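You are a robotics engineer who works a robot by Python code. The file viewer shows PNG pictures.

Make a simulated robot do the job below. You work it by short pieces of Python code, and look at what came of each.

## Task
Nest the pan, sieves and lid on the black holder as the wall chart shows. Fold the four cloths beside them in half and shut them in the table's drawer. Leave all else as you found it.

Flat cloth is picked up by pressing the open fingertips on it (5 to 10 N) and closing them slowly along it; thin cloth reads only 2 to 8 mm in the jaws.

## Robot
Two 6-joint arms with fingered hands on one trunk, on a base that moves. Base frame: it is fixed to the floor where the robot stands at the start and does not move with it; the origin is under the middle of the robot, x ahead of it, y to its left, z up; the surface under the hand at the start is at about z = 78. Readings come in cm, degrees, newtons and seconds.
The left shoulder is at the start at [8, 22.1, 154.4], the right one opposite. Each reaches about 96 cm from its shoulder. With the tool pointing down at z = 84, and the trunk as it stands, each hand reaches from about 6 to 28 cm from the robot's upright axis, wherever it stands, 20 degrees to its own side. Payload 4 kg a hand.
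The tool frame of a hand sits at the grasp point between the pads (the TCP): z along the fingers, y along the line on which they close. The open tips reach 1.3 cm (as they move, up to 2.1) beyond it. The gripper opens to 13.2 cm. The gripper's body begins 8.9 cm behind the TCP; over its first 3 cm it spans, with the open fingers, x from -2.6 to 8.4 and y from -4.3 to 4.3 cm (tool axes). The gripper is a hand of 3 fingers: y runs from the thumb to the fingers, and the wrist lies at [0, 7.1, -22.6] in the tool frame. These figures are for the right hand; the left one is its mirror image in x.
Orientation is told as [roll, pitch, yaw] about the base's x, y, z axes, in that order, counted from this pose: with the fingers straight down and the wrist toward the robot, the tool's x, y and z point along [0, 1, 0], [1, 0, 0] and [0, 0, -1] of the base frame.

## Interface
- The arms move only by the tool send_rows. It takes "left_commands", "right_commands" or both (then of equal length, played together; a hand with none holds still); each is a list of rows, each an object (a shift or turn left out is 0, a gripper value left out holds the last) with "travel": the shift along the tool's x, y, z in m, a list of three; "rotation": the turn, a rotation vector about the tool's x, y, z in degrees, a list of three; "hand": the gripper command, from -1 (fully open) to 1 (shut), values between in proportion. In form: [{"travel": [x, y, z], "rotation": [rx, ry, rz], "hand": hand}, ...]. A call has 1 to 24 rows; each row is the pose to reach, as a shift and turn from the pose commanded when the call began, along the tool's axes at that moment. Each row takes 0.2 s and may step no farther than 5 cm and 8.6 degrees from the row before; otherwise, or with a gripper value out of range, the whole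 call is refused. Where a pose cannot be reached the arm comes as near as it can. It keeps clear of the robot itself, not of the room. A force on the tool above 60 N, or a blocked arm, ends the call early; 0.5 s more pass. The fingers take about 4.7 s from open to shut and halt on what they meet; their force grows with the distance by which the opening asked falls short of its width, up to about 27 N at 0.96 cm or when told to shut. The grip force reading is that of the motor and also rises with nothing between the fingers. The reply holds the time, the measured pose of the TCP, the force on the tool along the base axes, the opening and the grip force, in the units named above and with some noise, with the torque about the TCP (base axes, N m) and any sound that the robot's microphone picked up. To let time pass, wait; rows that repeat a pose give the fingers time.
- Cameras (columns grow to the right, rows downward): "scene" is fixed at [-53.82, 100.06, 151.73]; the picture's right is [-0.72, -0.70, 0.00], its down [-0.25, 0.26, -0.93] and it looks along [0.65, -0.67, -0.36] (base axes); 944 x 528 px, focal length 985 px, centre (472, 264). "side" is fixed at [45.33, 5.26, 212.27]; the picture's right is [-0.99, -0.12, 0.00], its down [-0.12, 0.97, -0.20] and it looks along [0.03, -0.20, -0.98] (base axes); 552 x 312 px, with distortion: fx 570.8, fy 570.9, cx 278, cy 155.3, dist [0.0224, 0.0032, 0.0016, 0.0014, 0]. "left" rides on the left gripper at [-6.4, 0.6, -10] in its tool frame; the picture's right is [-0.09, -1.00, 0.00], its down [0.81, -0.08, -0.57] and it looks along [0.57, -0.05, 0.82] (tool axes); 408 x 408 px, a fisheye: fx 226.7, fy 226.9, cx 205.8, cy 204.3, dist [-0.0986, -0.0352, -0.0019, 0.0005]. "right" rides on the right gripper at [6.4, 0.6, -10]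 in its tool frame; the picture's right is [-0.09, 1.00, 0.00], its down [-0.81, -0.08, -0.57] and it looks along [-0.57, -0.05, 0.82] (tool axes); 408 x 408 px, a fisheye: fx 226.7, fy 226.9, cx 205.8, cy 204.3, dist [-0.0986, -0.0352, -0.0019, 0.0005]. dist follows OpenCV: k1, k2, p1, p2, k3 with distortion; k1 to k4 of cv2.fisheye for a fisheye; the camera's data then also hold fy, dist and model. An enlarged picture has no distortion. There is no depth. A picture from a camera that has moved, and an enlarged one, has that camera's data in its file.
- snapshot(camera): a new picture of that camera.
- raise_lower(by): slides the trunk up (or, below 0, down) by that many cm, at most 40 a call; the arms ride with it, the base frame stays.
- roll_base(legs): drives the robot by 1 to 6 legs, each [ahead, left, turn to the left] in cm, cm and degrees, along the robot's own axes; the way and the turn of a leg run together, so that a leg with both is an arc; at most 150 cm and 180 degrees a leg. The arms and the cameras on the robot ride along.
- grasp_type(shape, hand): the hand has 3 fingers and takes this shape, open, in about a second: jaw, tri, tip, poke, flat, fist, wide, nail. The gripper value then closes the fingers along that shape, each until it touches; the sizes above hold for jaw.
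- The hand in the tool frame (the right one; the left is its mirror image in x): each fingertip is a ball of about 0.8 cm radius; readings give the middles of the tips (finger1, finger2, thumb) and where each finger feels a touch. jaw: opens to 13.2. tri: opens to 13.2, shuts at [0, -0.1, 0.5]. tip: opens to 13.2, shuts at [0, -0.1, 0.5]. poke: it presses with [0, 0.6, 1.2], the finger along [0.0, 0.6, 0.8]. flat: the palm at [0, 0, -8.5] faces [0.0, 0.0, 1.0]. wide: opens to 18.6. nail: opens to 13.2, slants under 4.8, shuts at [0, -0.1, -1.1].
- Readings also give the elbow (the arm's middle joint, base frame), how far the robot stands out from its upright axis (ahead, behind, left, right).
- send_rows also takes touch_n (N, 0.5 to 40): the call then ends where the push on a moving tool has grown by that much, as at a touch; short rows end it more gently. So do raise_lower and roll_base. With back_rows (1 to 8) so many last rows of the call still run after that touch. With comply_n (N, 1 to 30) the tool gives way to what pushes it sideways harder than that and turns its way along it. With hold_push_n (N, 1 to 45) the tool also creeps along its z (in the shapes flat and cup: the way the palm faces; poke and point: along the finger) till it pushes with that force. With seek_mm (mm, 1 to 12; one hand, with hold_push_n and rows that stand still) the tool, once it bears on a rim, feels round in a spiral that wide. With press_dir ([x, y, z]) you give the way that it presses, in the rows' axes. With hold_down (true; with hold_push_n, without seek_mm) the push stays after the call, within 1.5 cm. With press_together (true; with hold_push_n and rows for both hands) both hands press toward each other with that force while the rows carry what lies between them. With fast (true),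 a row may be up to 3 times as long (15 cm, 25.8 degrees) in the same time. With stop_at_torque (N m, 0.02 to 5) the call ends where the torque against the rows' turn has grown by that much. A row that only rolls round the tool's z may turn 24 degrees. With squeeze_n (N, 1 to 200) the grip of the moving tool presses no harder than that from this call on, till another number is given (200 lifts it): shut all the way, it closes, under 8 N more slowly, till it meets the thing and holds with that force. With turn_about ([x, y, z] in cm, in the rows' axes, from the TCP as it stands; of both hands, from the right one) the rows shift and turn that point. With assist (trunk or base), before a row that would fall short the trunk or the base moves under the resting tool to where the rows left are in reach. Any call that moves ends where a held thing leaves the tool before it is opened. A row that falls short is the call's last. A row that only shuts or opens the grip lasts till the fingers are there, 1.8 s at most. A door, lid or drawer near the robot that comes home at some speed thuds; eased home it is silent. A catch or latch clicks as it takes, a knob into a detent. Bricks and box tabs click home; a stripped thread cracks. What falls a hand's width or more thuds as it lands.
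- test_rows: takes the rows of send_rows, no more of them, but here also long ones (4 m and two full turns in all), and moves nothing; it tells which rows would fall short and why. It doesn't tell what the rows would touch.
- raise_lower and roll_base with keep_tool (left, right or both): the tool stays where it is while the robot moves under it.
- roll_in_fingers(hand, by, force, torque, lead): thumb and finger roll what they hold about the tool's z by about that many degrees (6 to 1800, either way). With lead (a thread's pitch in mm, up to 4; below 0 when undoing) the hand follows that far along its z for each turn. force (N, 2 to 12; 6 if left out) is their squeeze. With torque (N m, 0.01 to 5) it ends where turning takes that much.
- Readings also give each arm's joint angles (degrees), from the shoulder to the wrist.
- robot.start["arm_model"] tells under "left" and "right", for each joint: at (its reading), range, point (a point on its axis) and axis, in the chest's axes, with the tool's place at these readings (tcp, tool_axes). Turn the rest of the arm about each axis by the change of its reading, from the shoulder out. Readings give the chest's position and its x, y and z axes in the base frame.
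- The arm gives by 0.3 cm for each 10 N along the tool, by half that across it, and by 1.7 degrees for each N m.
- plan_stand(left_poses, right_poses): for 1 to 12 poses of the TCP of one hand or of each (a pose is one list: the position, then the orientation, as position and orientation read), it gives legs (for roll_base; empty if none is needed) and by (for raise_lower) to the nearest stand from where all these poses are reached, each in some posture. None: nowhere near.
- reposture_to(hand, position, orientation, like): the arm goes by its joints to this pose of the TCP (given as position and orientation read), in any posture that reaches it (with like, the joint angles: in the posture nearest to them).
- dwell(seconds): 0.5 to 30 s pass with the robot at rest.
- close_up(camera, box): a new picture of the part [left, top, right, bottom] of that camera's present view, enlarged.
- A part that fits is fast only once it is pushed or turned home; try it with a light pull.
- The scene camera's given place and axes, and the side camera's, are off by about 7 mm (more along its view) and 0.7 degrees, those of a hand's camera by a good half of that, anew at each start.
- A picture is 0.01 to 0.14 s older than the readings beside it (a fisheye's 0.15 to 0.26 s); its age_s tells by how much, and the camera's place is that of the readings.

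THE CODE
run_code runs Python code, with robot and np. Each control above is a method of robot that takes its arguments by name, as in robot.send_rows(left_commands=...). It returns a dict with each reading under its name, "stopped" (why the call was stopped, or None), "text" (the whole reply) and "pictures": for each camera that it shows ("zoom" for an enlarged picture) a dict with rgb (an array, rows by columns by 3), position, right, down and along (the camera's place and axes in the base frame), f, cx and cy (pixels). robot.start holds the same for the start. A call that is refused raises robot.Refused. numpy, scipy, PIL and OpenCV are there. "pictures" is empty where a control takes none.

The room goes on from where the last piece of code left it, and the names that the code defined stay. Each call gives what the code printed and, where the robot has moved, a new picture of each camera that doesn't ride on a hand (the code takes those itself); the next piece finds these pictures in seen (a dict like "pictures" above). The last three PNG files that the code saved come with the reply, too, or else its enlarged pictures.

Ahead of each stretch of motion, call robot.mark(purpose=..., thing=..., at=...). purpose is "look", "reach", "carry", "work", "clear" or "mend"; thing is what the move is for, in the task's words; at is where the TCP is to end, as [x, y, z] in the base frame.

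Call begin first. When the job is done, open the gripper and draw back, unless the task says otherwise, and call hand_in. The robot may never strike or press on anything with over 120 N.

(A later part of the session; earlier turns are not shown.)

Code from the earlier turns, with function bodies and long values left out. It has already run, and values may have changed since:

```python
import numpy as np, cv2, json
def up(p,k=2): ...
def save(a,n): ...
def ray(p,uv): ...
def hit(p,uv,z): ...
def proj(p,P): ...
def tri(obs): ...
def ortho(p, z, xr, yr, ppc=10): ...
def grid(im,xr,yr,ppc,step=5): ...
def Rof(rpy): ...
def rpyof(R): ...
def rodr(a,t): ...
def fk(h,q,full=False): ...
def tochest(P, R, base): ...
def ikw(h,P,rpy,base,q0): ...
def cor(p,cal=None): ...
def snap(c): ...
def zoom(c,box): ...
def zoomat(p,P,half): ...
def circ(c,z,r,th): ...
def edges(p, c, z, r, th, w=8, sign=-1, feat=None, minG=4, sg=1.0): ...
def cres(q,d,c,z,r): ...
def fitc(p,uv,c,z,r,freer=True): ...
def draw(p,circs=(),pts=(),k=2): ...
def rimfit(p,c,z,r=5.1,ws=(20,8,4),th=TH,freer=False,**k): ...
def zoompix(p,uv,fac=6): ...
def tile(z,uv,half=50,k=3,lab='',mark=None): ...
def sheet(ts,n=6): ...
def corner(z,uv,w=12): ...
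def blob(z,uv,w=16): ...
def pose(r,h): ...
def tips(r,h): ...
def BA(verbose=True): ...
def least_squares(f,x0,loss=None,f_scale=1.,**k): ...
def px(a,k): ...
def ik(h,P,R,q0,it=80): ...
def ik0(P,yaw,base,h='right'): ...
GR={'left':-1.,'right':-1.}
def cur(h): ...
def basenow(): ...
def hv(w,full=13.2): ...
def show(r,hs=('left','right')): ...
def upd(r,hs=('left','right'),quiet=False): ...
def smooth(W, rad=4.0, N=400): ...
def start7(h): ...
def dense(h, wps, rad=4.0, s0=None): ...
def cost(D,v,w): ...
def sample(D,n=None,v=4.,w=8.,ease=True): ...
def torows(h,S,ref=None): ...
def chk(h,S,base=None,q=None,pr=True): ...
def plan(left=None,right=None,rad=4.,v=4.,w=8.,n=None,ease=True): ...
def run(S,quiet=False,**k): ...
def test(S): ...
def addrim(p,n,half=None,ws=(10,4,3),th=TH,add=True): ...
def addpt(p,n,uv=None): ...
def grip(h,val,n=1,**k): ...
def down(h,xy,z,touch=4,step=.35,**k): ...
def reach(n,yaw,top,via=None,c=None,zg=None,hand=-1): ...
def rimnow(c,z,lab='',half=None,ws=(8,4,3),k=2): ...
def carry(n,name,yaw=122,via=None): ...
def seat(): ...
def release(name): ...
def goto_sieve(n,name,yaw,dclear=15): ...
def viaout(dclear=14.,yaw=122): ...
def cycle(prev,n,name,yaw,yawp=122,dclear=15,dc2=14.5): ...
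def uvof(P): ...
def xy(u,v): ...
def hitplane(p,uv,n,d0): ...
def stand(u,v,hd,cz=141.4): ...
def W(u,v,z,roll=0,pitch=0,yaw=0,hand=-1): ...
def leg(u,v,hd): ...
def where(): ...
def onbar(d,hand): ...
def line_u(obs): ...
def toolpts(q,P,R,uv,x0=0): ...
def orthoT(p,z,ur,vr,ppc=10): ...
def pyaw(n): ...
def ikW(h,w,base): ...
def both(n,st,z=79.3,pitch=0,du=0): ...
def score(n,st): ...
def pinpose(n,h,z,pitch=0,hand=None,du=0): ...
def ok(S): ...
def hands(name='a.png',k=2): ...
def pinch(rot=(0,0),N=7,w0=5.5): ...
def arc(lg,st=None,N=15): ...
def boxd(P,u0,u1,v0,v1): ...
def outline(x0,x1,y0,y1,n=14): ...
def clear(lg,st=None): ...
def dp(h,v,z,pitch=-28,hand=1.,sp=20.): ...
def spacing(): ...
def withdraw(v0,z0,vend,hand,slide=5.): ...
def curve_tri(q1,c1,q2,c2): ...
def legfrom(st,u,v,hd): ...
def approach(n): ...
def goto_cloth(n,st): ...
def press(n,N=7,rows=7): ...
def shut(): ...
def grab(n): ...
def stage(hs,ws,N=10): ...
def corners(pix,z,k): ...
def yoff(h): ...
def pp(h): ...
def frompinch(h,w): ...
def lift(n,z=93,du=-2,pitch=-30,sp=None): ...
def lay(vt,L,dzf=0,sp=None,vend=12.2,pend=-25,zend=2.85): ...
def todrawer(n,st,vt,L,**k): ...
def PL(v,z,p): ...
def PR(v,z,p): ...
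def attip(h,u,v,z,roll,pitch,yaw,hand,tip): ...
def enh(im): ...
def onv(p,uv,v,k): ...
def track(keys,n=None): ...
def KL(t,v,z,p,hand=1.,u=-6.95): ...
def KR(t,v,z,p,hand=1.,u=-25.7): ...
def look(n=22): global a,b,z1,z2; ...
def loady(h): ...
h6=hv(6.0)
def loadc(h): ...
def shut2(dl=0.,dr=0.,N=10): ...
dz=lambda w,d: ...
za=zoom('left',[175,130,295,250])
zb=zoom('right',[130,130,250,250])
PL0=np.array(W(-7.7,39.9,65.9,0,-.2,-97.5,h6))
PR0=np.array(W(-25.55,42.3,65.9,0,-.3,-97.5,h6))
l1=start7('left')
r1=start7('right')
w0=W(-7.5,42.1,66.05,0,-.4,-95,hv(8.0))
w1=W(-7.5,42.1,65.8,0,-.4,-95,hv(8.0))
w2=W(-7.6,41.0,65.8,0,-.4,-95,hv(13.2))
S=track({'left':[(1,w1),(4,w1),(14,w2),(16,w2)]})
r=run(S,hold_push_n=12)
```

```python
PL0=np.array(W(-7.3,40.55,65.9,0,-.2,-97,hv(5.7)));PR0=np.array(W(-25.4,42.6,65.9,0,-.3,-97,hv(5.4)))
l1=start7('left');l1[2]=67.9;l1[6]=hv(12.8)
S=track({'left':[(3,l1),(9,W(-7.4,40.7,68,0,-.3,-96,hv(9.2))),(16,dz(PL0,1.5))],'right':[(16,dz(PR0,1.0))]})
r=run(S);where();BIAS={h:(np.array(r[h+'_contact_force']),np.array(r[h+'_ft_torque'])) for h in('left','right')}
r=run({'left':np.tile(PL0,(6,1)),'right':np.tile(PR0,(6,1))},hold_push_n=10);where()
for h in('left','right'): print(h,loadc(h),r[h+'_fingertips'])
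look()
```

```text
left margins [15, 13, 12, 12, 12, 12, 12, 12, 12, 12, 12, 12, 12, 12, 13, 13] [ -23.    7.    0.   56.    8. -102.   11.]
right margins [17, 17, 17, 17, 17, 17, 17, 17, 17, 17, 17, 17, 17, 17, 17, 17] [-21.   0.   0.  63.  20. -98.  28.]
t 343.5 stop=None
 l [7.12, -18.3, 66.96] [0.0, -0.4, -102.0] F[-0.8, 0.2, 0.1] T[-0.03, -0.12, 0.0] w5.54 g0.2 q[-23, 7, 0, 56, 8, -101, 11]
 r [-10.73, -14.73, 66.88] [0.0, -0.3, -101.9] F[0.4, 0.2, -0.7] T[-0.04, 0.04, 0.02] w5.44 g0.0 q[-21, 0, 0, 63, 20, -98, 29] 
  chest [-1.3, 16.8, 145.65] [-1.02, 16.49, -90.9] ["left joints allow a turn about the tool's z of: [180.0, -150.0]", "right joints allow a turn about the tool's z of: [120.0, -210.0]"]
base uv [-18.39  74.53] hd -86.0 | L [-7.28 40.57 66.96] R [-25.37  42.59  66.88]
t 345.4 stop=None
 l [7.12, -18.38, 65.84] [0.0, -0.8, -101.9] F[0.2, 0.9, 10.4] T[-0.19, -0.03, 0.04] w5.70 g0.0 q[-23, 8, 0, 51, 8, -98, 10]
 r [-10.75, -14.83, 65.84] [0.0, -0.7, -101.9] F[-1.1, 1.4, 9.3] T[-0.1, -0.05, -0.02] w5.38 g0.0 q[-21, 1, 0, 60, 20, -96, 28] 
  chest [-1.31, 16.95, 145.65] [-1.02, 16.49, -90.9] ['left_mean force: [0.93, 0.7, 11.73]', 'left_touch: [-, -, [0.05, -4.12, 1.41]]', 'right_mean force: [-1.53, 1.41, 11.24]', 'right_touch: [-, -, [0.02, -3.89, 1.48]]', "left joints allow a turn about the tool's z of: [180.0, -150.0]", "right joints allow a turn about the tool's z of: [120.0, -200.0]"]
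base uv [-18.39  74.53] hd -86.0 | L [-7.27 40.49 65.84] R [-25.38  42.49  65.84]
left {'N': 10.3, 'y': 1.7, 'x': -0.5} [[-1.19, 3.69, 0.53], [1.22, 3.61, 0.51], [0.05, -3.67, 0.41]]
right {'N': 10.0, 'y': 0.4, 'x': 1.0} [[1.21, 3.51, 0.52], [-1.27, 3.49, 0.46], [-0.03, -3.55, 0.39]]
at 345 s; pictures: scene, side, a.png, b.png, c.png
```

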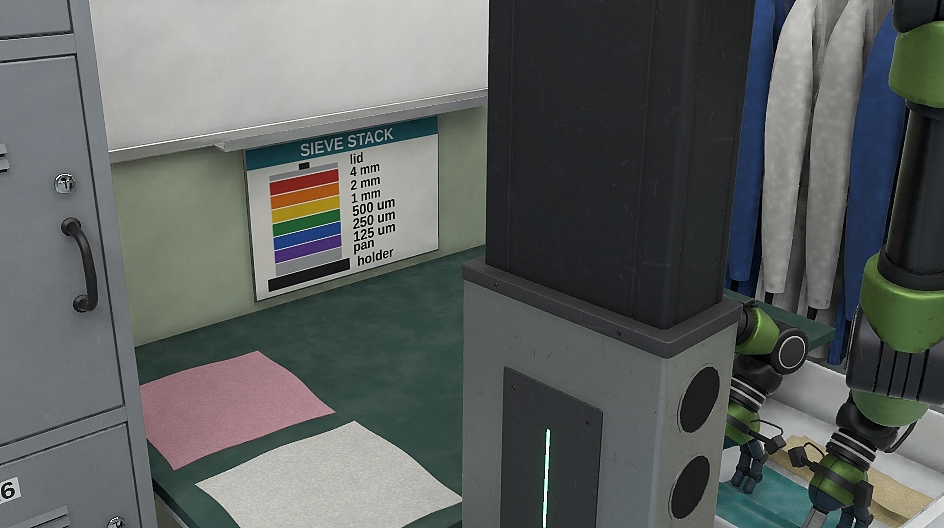

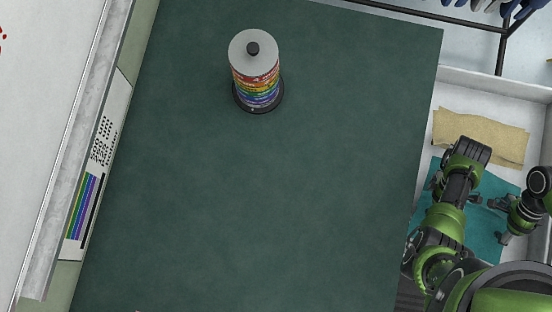

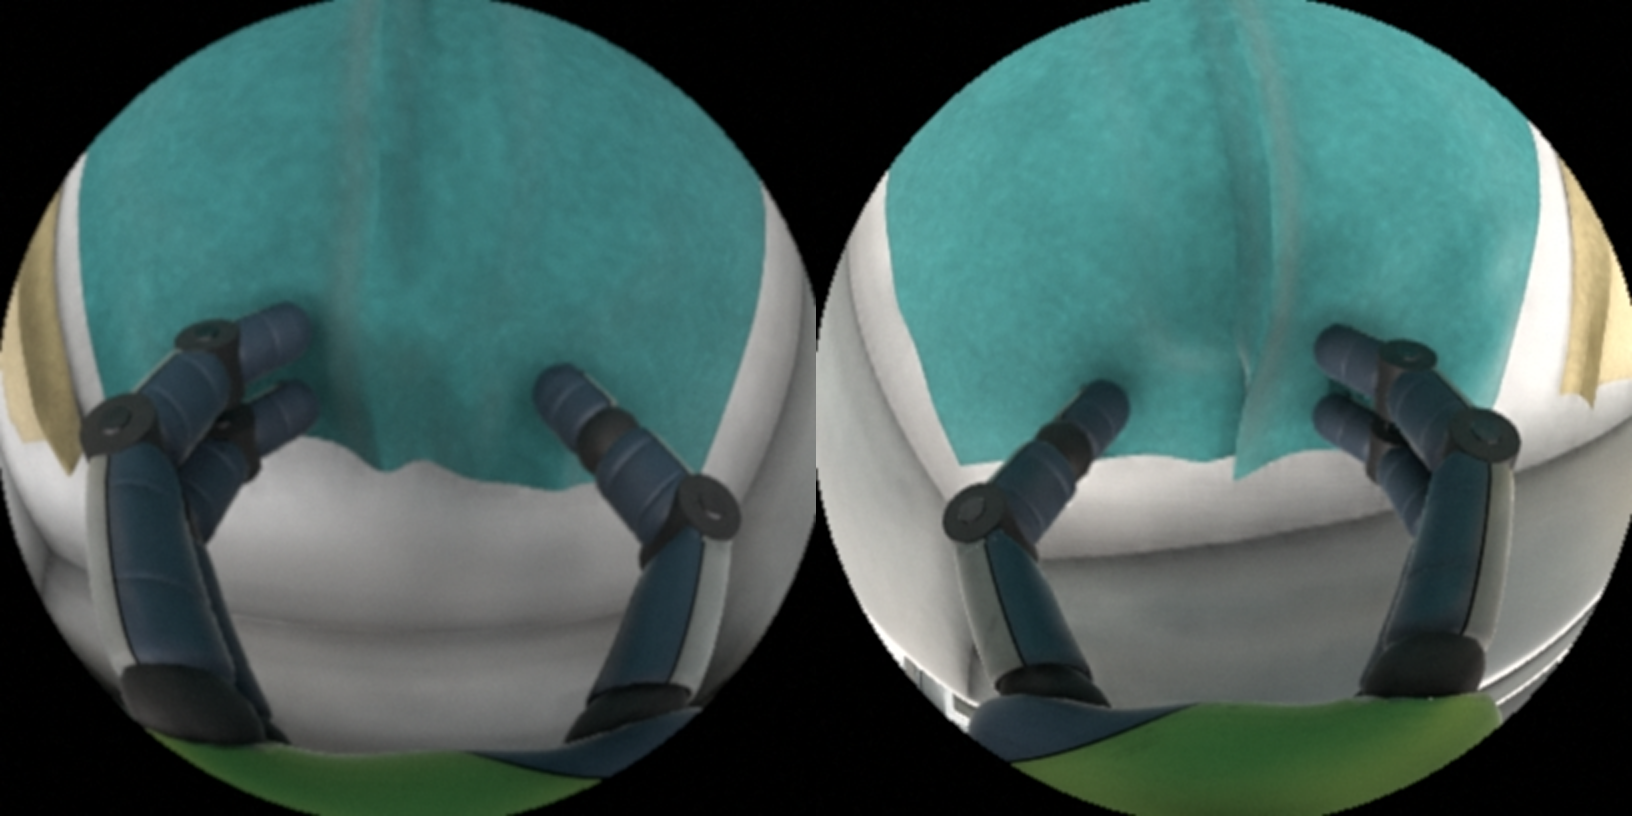

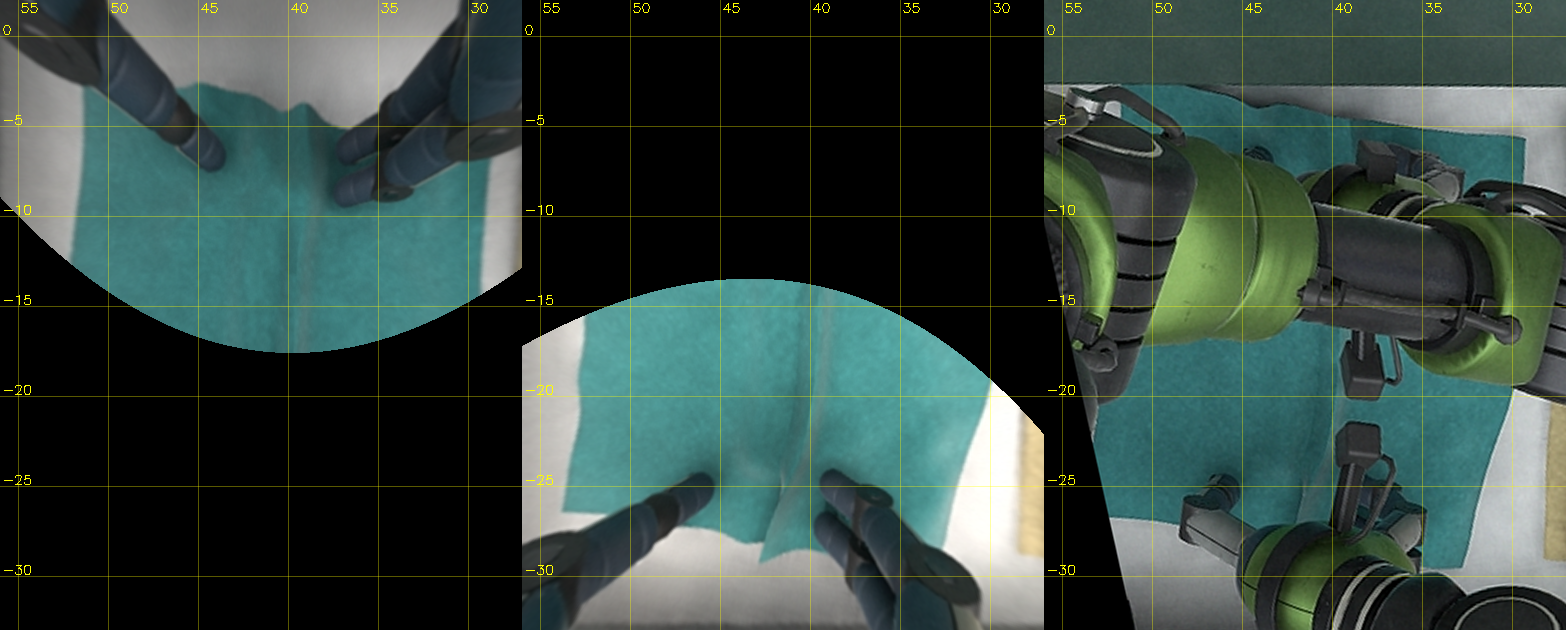

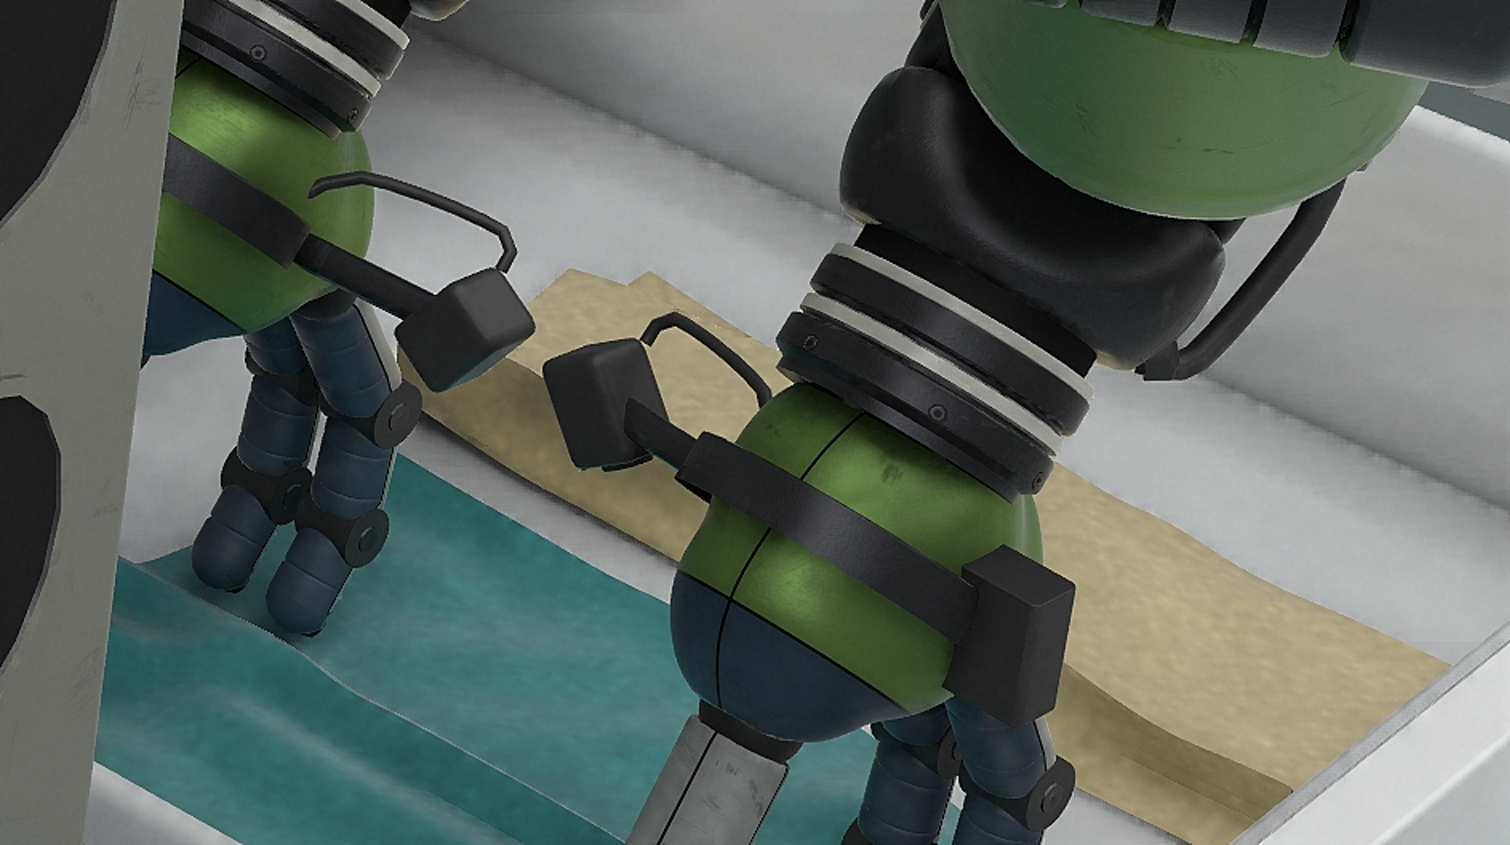

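```python
r=shut2(-.15,0);look()
za=zoom('left',[175,130,295,250]);zb=zoom('right',[130,130,250,250])
save(np.hstack([enh(up(za,2)),enh(up(zb,2))]),'c.png')
```

```text
t 349.3 stop=None
 l [7.08, -18.36, 65.89] [-0.2, -0.4, -101.9] F[-1.4, 1.0, 6.7] T[0.01, -0.08, 0.02] w0.00 g27.2 q[-23, 8, 0, 51, 8, -98, 10]
 r [-10.68, -14.87, 65.83] [0.1, -0.6, -101.9] F[0.3, 0.5, 8.7] T[-0.18, -0.03, -0.03] w0.00 g26.9 q[-21, 1, 0, 60, 20, -96, 28] 
  chest [-1.31, 16.9, 145.65] [-1.02, 16.48, -90.9] ['left_mean force: [-1.6, 1.29, 7.8]', 'left_touch: [-, -, [0.07, -1.11, 1.52]]', 'right_mean force: [0.23, 0.42, 7.4]', 'right_touch: [-, -, [0.07, -1.16, 1.55]]', "left joints allow a turn about the tool's z of: [180.0, -150.0]", "right joints allow a turn about the tool's z of: [120.0, -200.0]"]
[[-1.25, 0.53, 0.47], [1.22, 0.31, 0.53], [0.0, -0.97, 0.37]] [[1.15, 0.41, 0.48], [-1.22, 0.39, 0.47], [-0.01, -1.15, 0.39]]
base uv [-18.39  74.52] hd -86.0 | L [-7.31 40.51 65.89] R [-25.31  42.45  65.83]
at 349 s; pictures: scene, side, a.png, b.png, c.png
```

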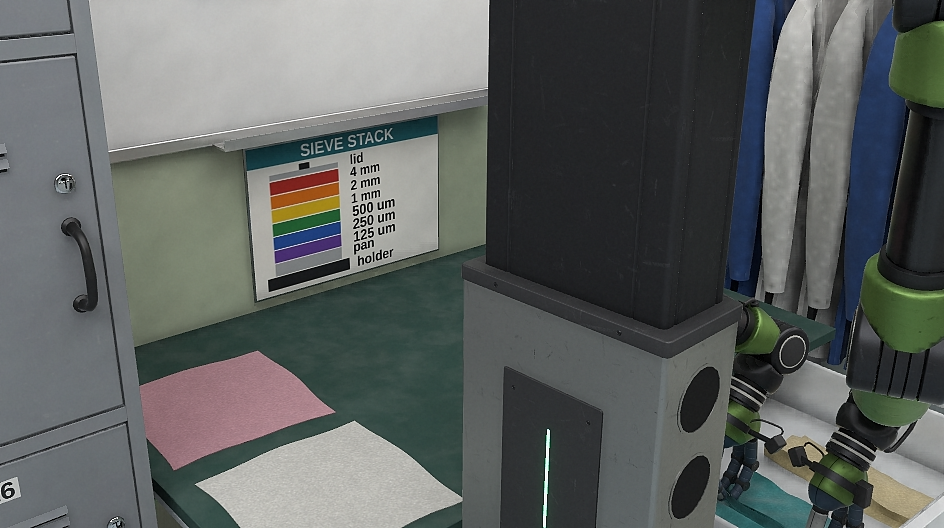

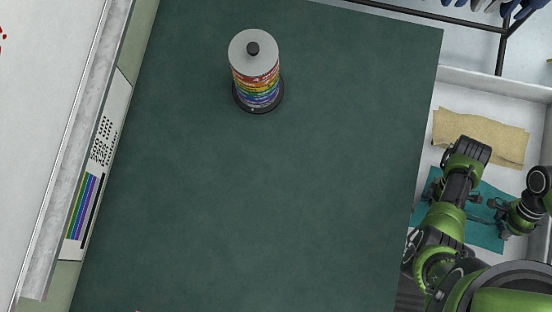

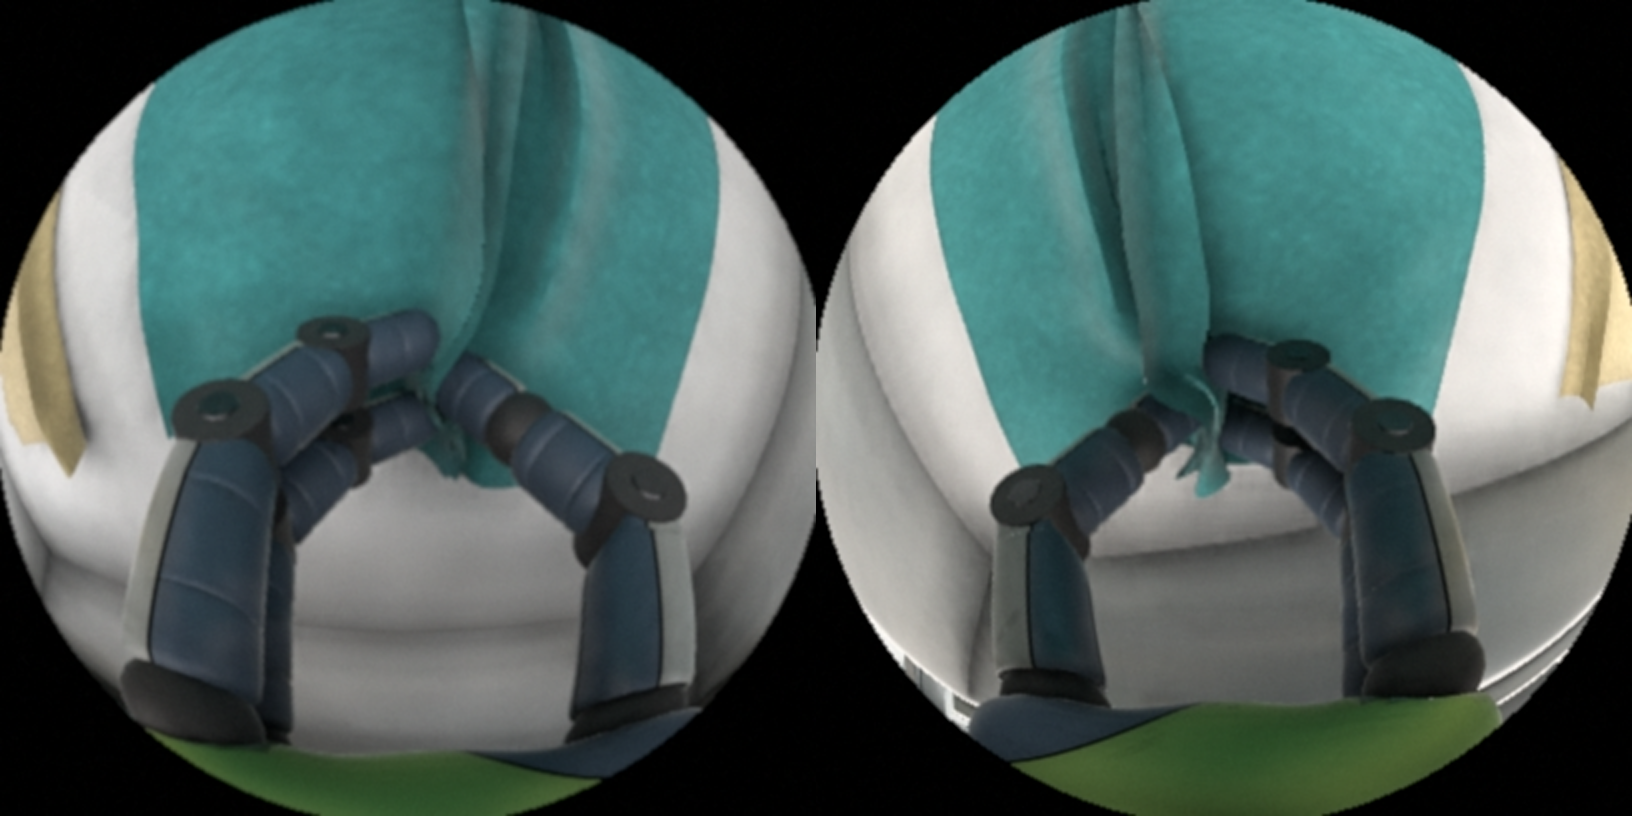

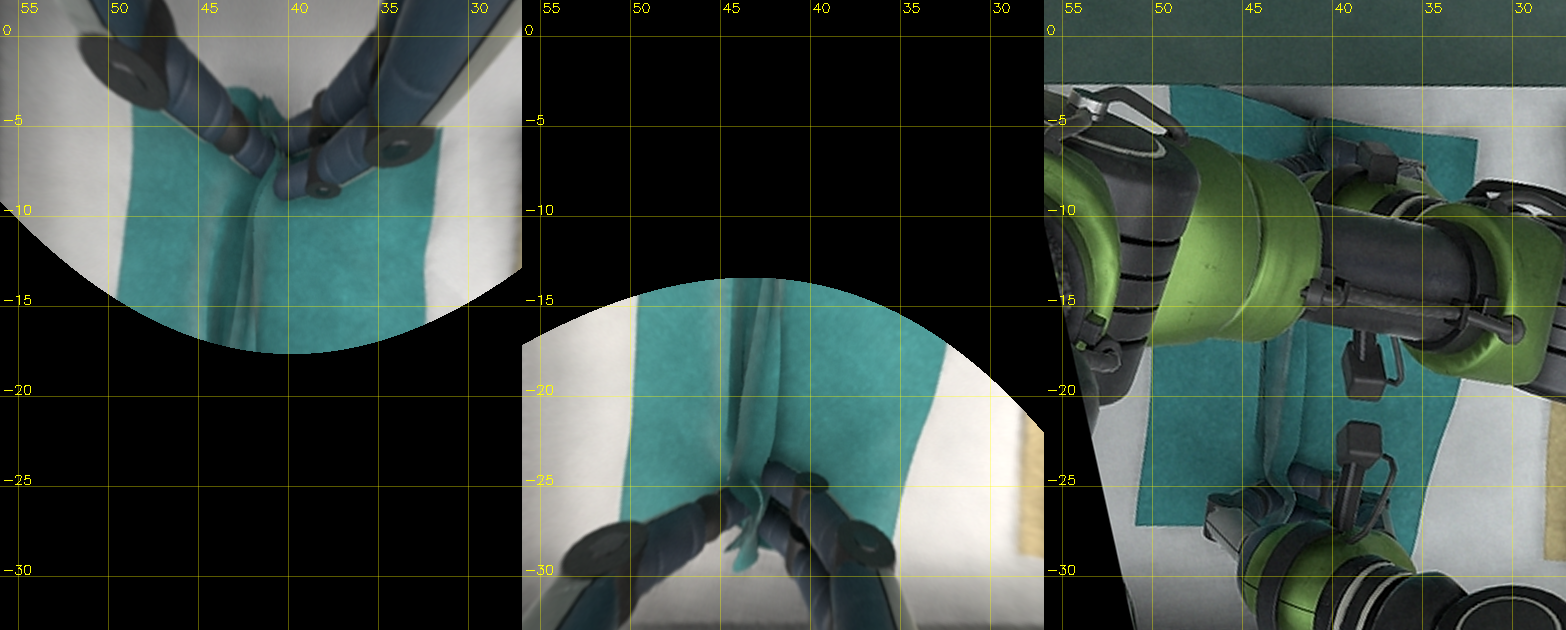

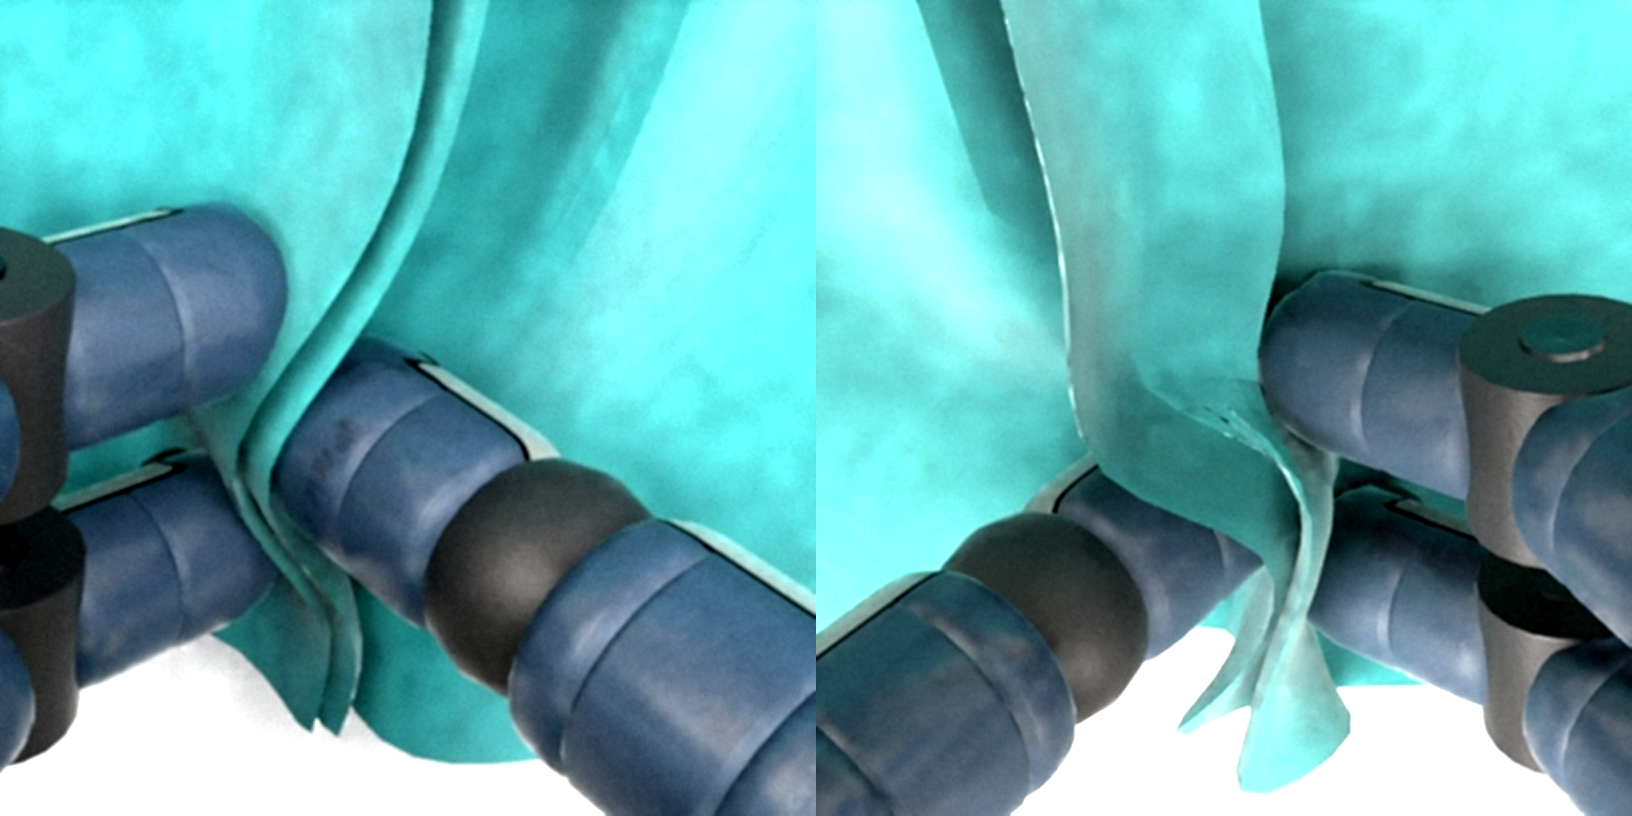

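```python
robot.mark(purpose='mend',thing='teal cloth',at=[*map(float,xy(-16.5,39)),77.])
S=plan(left=[W(-7.4,40.3,69,0,-3,-96,1.),W(-7.4,39,77.3,0,-17,-90,1.)],right=[W(-25.3,41.9,69,0,-3,-96,1.),W(-25.4,39,77.3,0,-17,-90,1.)],v=1.4,w=5,rad=2)
for h in S: chk(h,S[h])
if ok(S):
    r=run(S);where();print(r['left_fingertips'],r['right_fingertips'])
    a,b=hands();z1=zoom('side',[410,150,530,260]);z2=zoom('scene',[700,400,944,528])
    save(up(z1,1.5),'b.png');save(up(z2,1.6),'c.png')
```

```text
left margins [15, 13, 11, 10, 10, 9, 9, 9, 9, 9] [ -25.   -8.    0.   93.    8. -106.   22.]
right margins [18, 16, 15, 13, 13, 12, 11, 11, 11, 11] [ -25.  -11.    0.   95.   11. -104.   30.]
every row is in reach
t 351.7 stop=None
 l [6.85, -19.81, 77.11] [0.1, -16.9, -95.0] F[-1.9, 0.5, 0.1] T[-0.03, -0.01, 0.02] w0.00 g27.3 q[-25, -9, 0, 93, 8, -106, 22]
 r [-11.11, -18.17, 76.96] [-0.1, -16.6, -95.0] F[1.5, 1.9, 0.4] T[-0.33, -0.02, -0.03] w0.00 g27.0 q[-25, -11, 0, 94, 11, -104, 30] 
  chest [-1.29, 16.87, 145.65] [-1.02, 16.49, -90.9] ["left joints allow a turn about the tool's z of: [190.0, -140.0]", "right joints allow a turn about the tool's z of: [120.0, -200.0]"]
base uv [-18.39  74.53] hd -86.0 | L [-7.42 39.05 77.11] R [-25.45  39.13  76.96]
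[[-1.25, 0.53, 0.47], [1.22, 0.31, 0.53], [0.04, -0.85, 0.4]] [[1.15, 0.41, 0.48], [-1.22, 0.39, 0.47], [-0.01, -1.15, 0.39]]
at 353 s; pictures: scene, side, a.png, b.png, c.png
```

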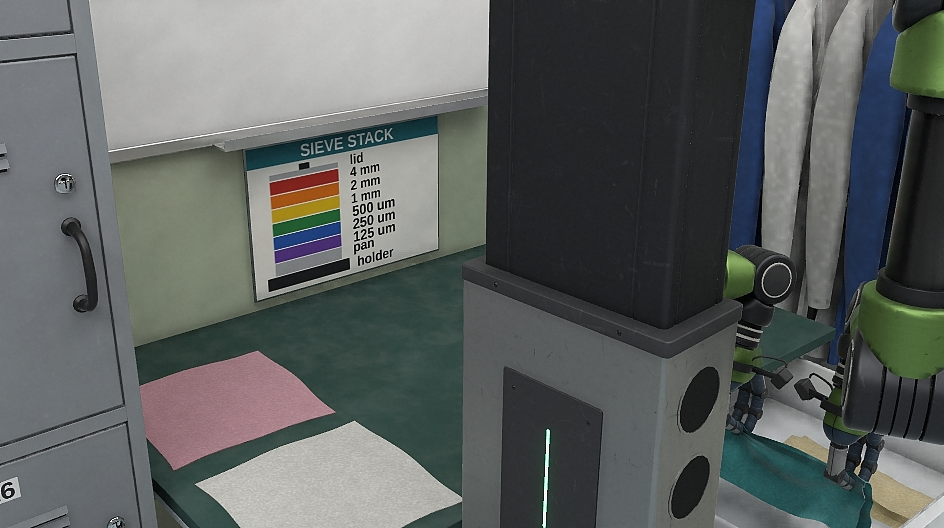

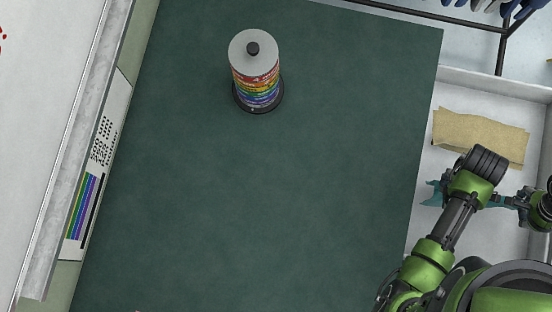

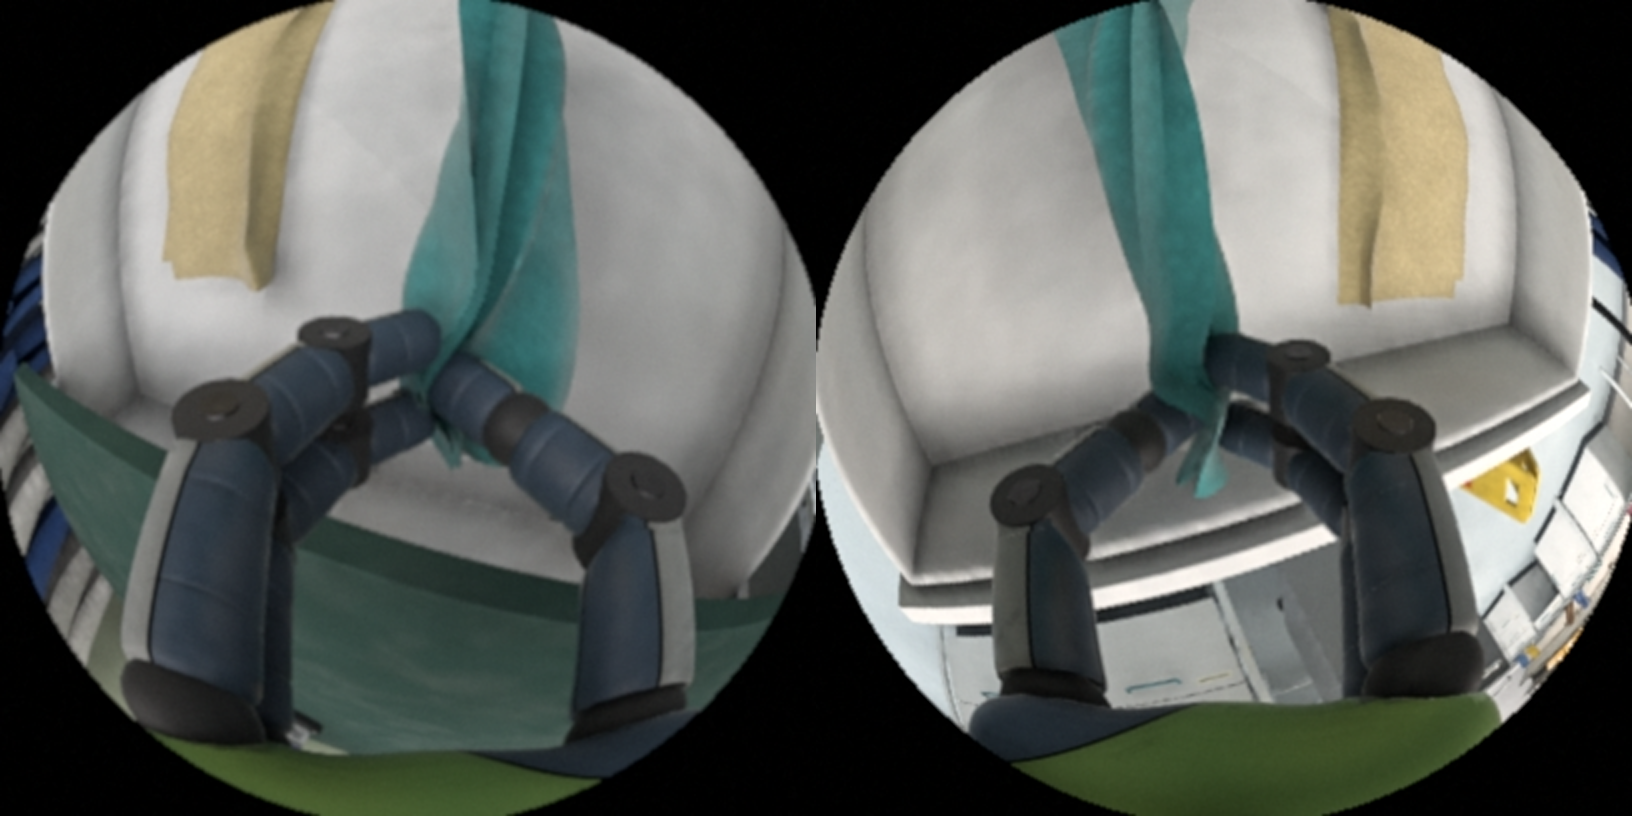

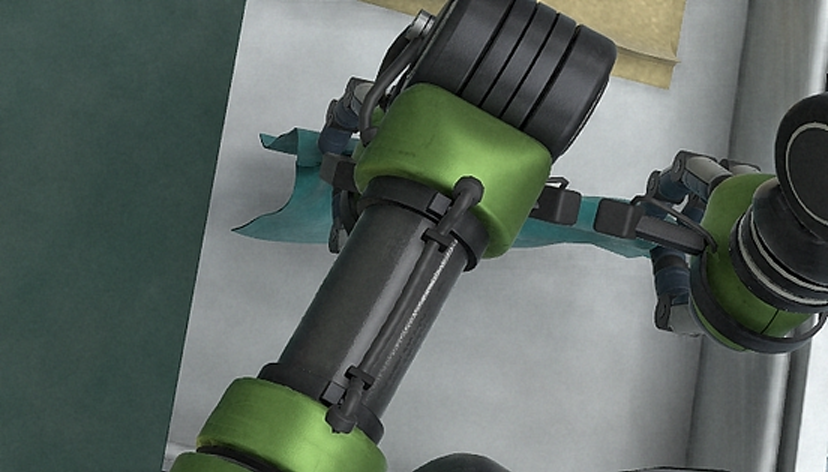

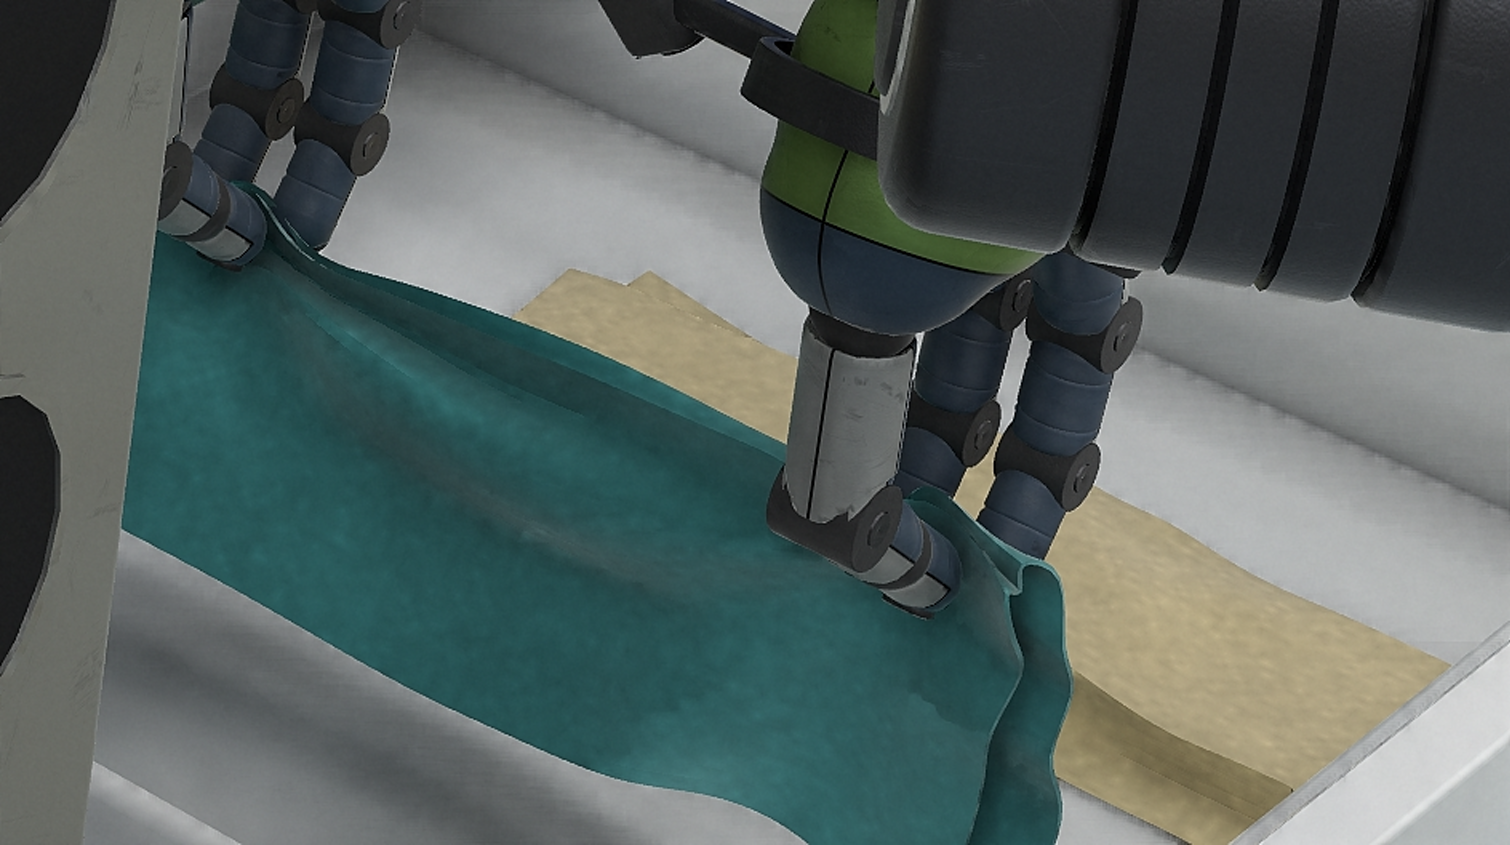

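```python
print(onv(z2,[(125,532),(300,630),(450,710),(600,772),(720,795),(800,838)],40.8,1.6).round(1))
print(onv(z2,[(125,532),(300,630)],42.5,1.6).round(1))
zz=zoom('scene',[700,440,900,528]);save(up(zz,1.6),'a.png')
```

```text
[[ -6.4  40.8  67.7]
 [-11.4  40.8  67.6]
 [-15.5  40.8  67.5]
 [-19.4  40.8  67.9]
 [-22.3  40.8  68.9]
 [-24.3  40.8  68.9]]
[[ -7.4  42.5  69. ]
 [-12.4  42.5  68.9]]
at 354 s; pictures: a.png
```

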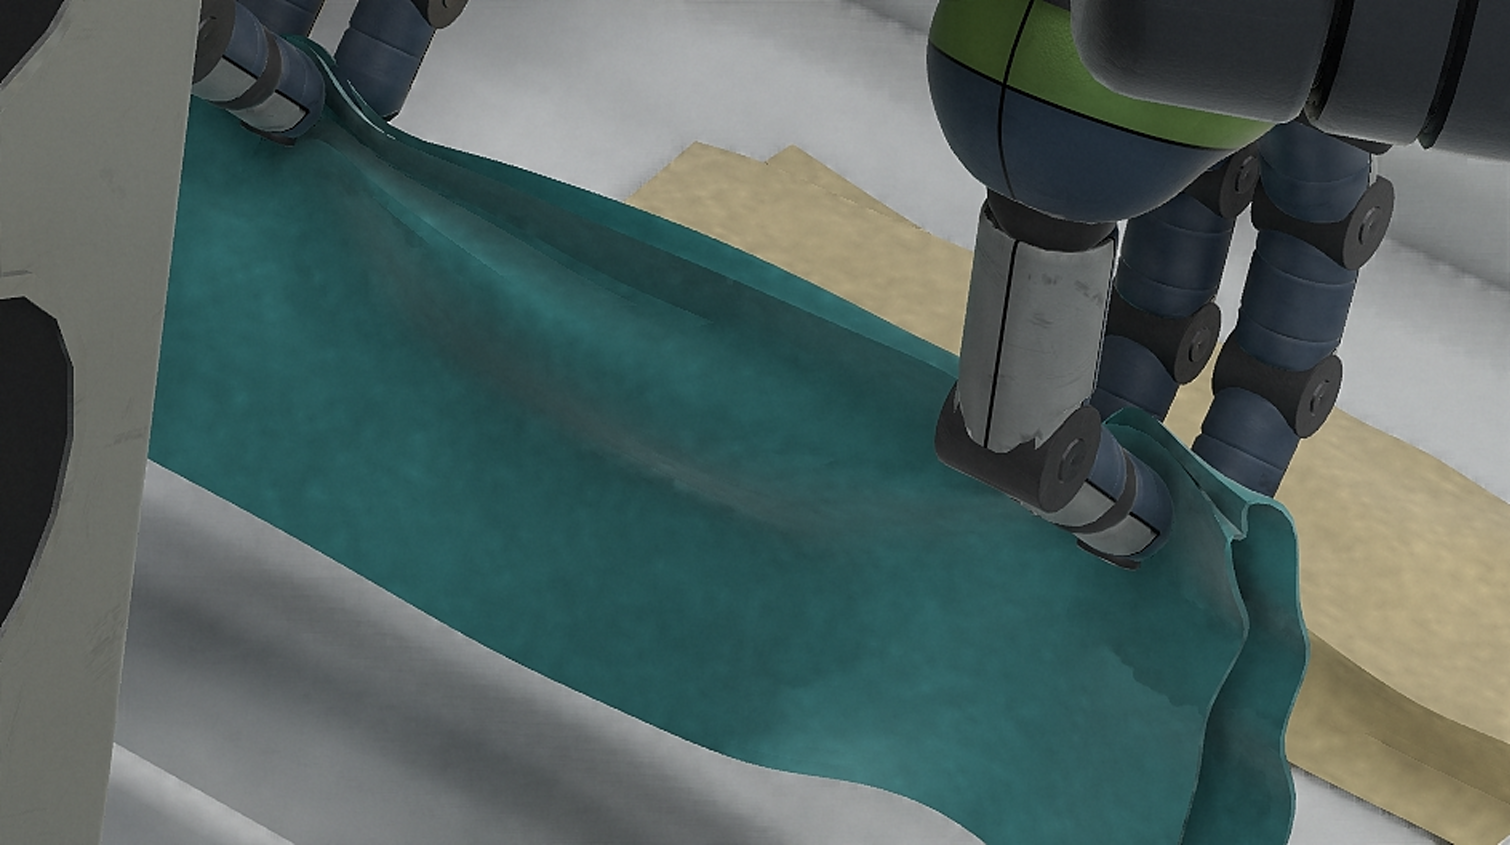

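```python
robot.mark(purpose='carry',thing='teal cloth',at=[*map(float,xy(-16.6,42)),67.3])
KK=[(4,29.3,12.3,-27),(6,29.3,10.3,-29),(8,31.2,8.8,-29),(11,35.2,7.6,-29),(15,39.2,4.6,-28),(19,42.2,2.75,-26)]
S=track({'left':[KL(*k,u=-7.6) for k in KK],'right':[KR(*k,u=-25.6) for k in KK]})
if ok(S):
    r=run(S);where();print(r['left_fingertips'],r['right_fingertips']);look()
```

```text
left margins [12, 15, 18, 20, 23, 25, 27, 28, 29, 29, 30, 31, 33, 34, 35, 36, 36, 36, 37] [-31. -12.   0.  77.   6. -78.  25.]
right margins [13, 16, 18, 20, 23, 26, 27, 28, 29, 30, 31, 32, 34, 35, 36, 37, 37, 38, 38] [-32. -13.   0.  79.   9. -77.  33.]
every row is in reach
t 358.4 stop=None
 l [6.93, -16.63, 67.25] [0.3, -26.1, -95.0] F[-0.8, 0.0, 2.0] T[0.05, 0.05, 0.03] w0.00 g27.2 q[-31, -12, 0, 78, 6, -78, 25]
 r [-11.01, -15.19, 67.33] [0.1, -26.5, -94.9] F[0.8, 2.0, 0.4] T[-0.3, -0.07, 0.01] w0.00 g27.0 q[-32, -14, 0, 79, 8, -76, 34] 
  chest [-1.3, 16.91, 145.65] [-1.02, 16.49, -90.9] ["left joints allow a turn about the tool's z of: [210.0, -120.0]", "right joints allow a turn about the tool's z of: [110.0, -230.0]"]
base uv [-18.39  74.53] hd -86.0 | L [-7.61 42.22 67.25] R [-25.61  42.11  67.33]
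[[-1.14, 0.45, 0.47], [1.22, 0.31, 0.53], [0.04, -0.85, 0.4]] [[1.15, 0.41, 0.48], [-1.22, 0.39, 0.47], [-0.01, -1.15, 0.39]]
at 358 s; pictures: scene, side, a.png, b.png, c.png
```

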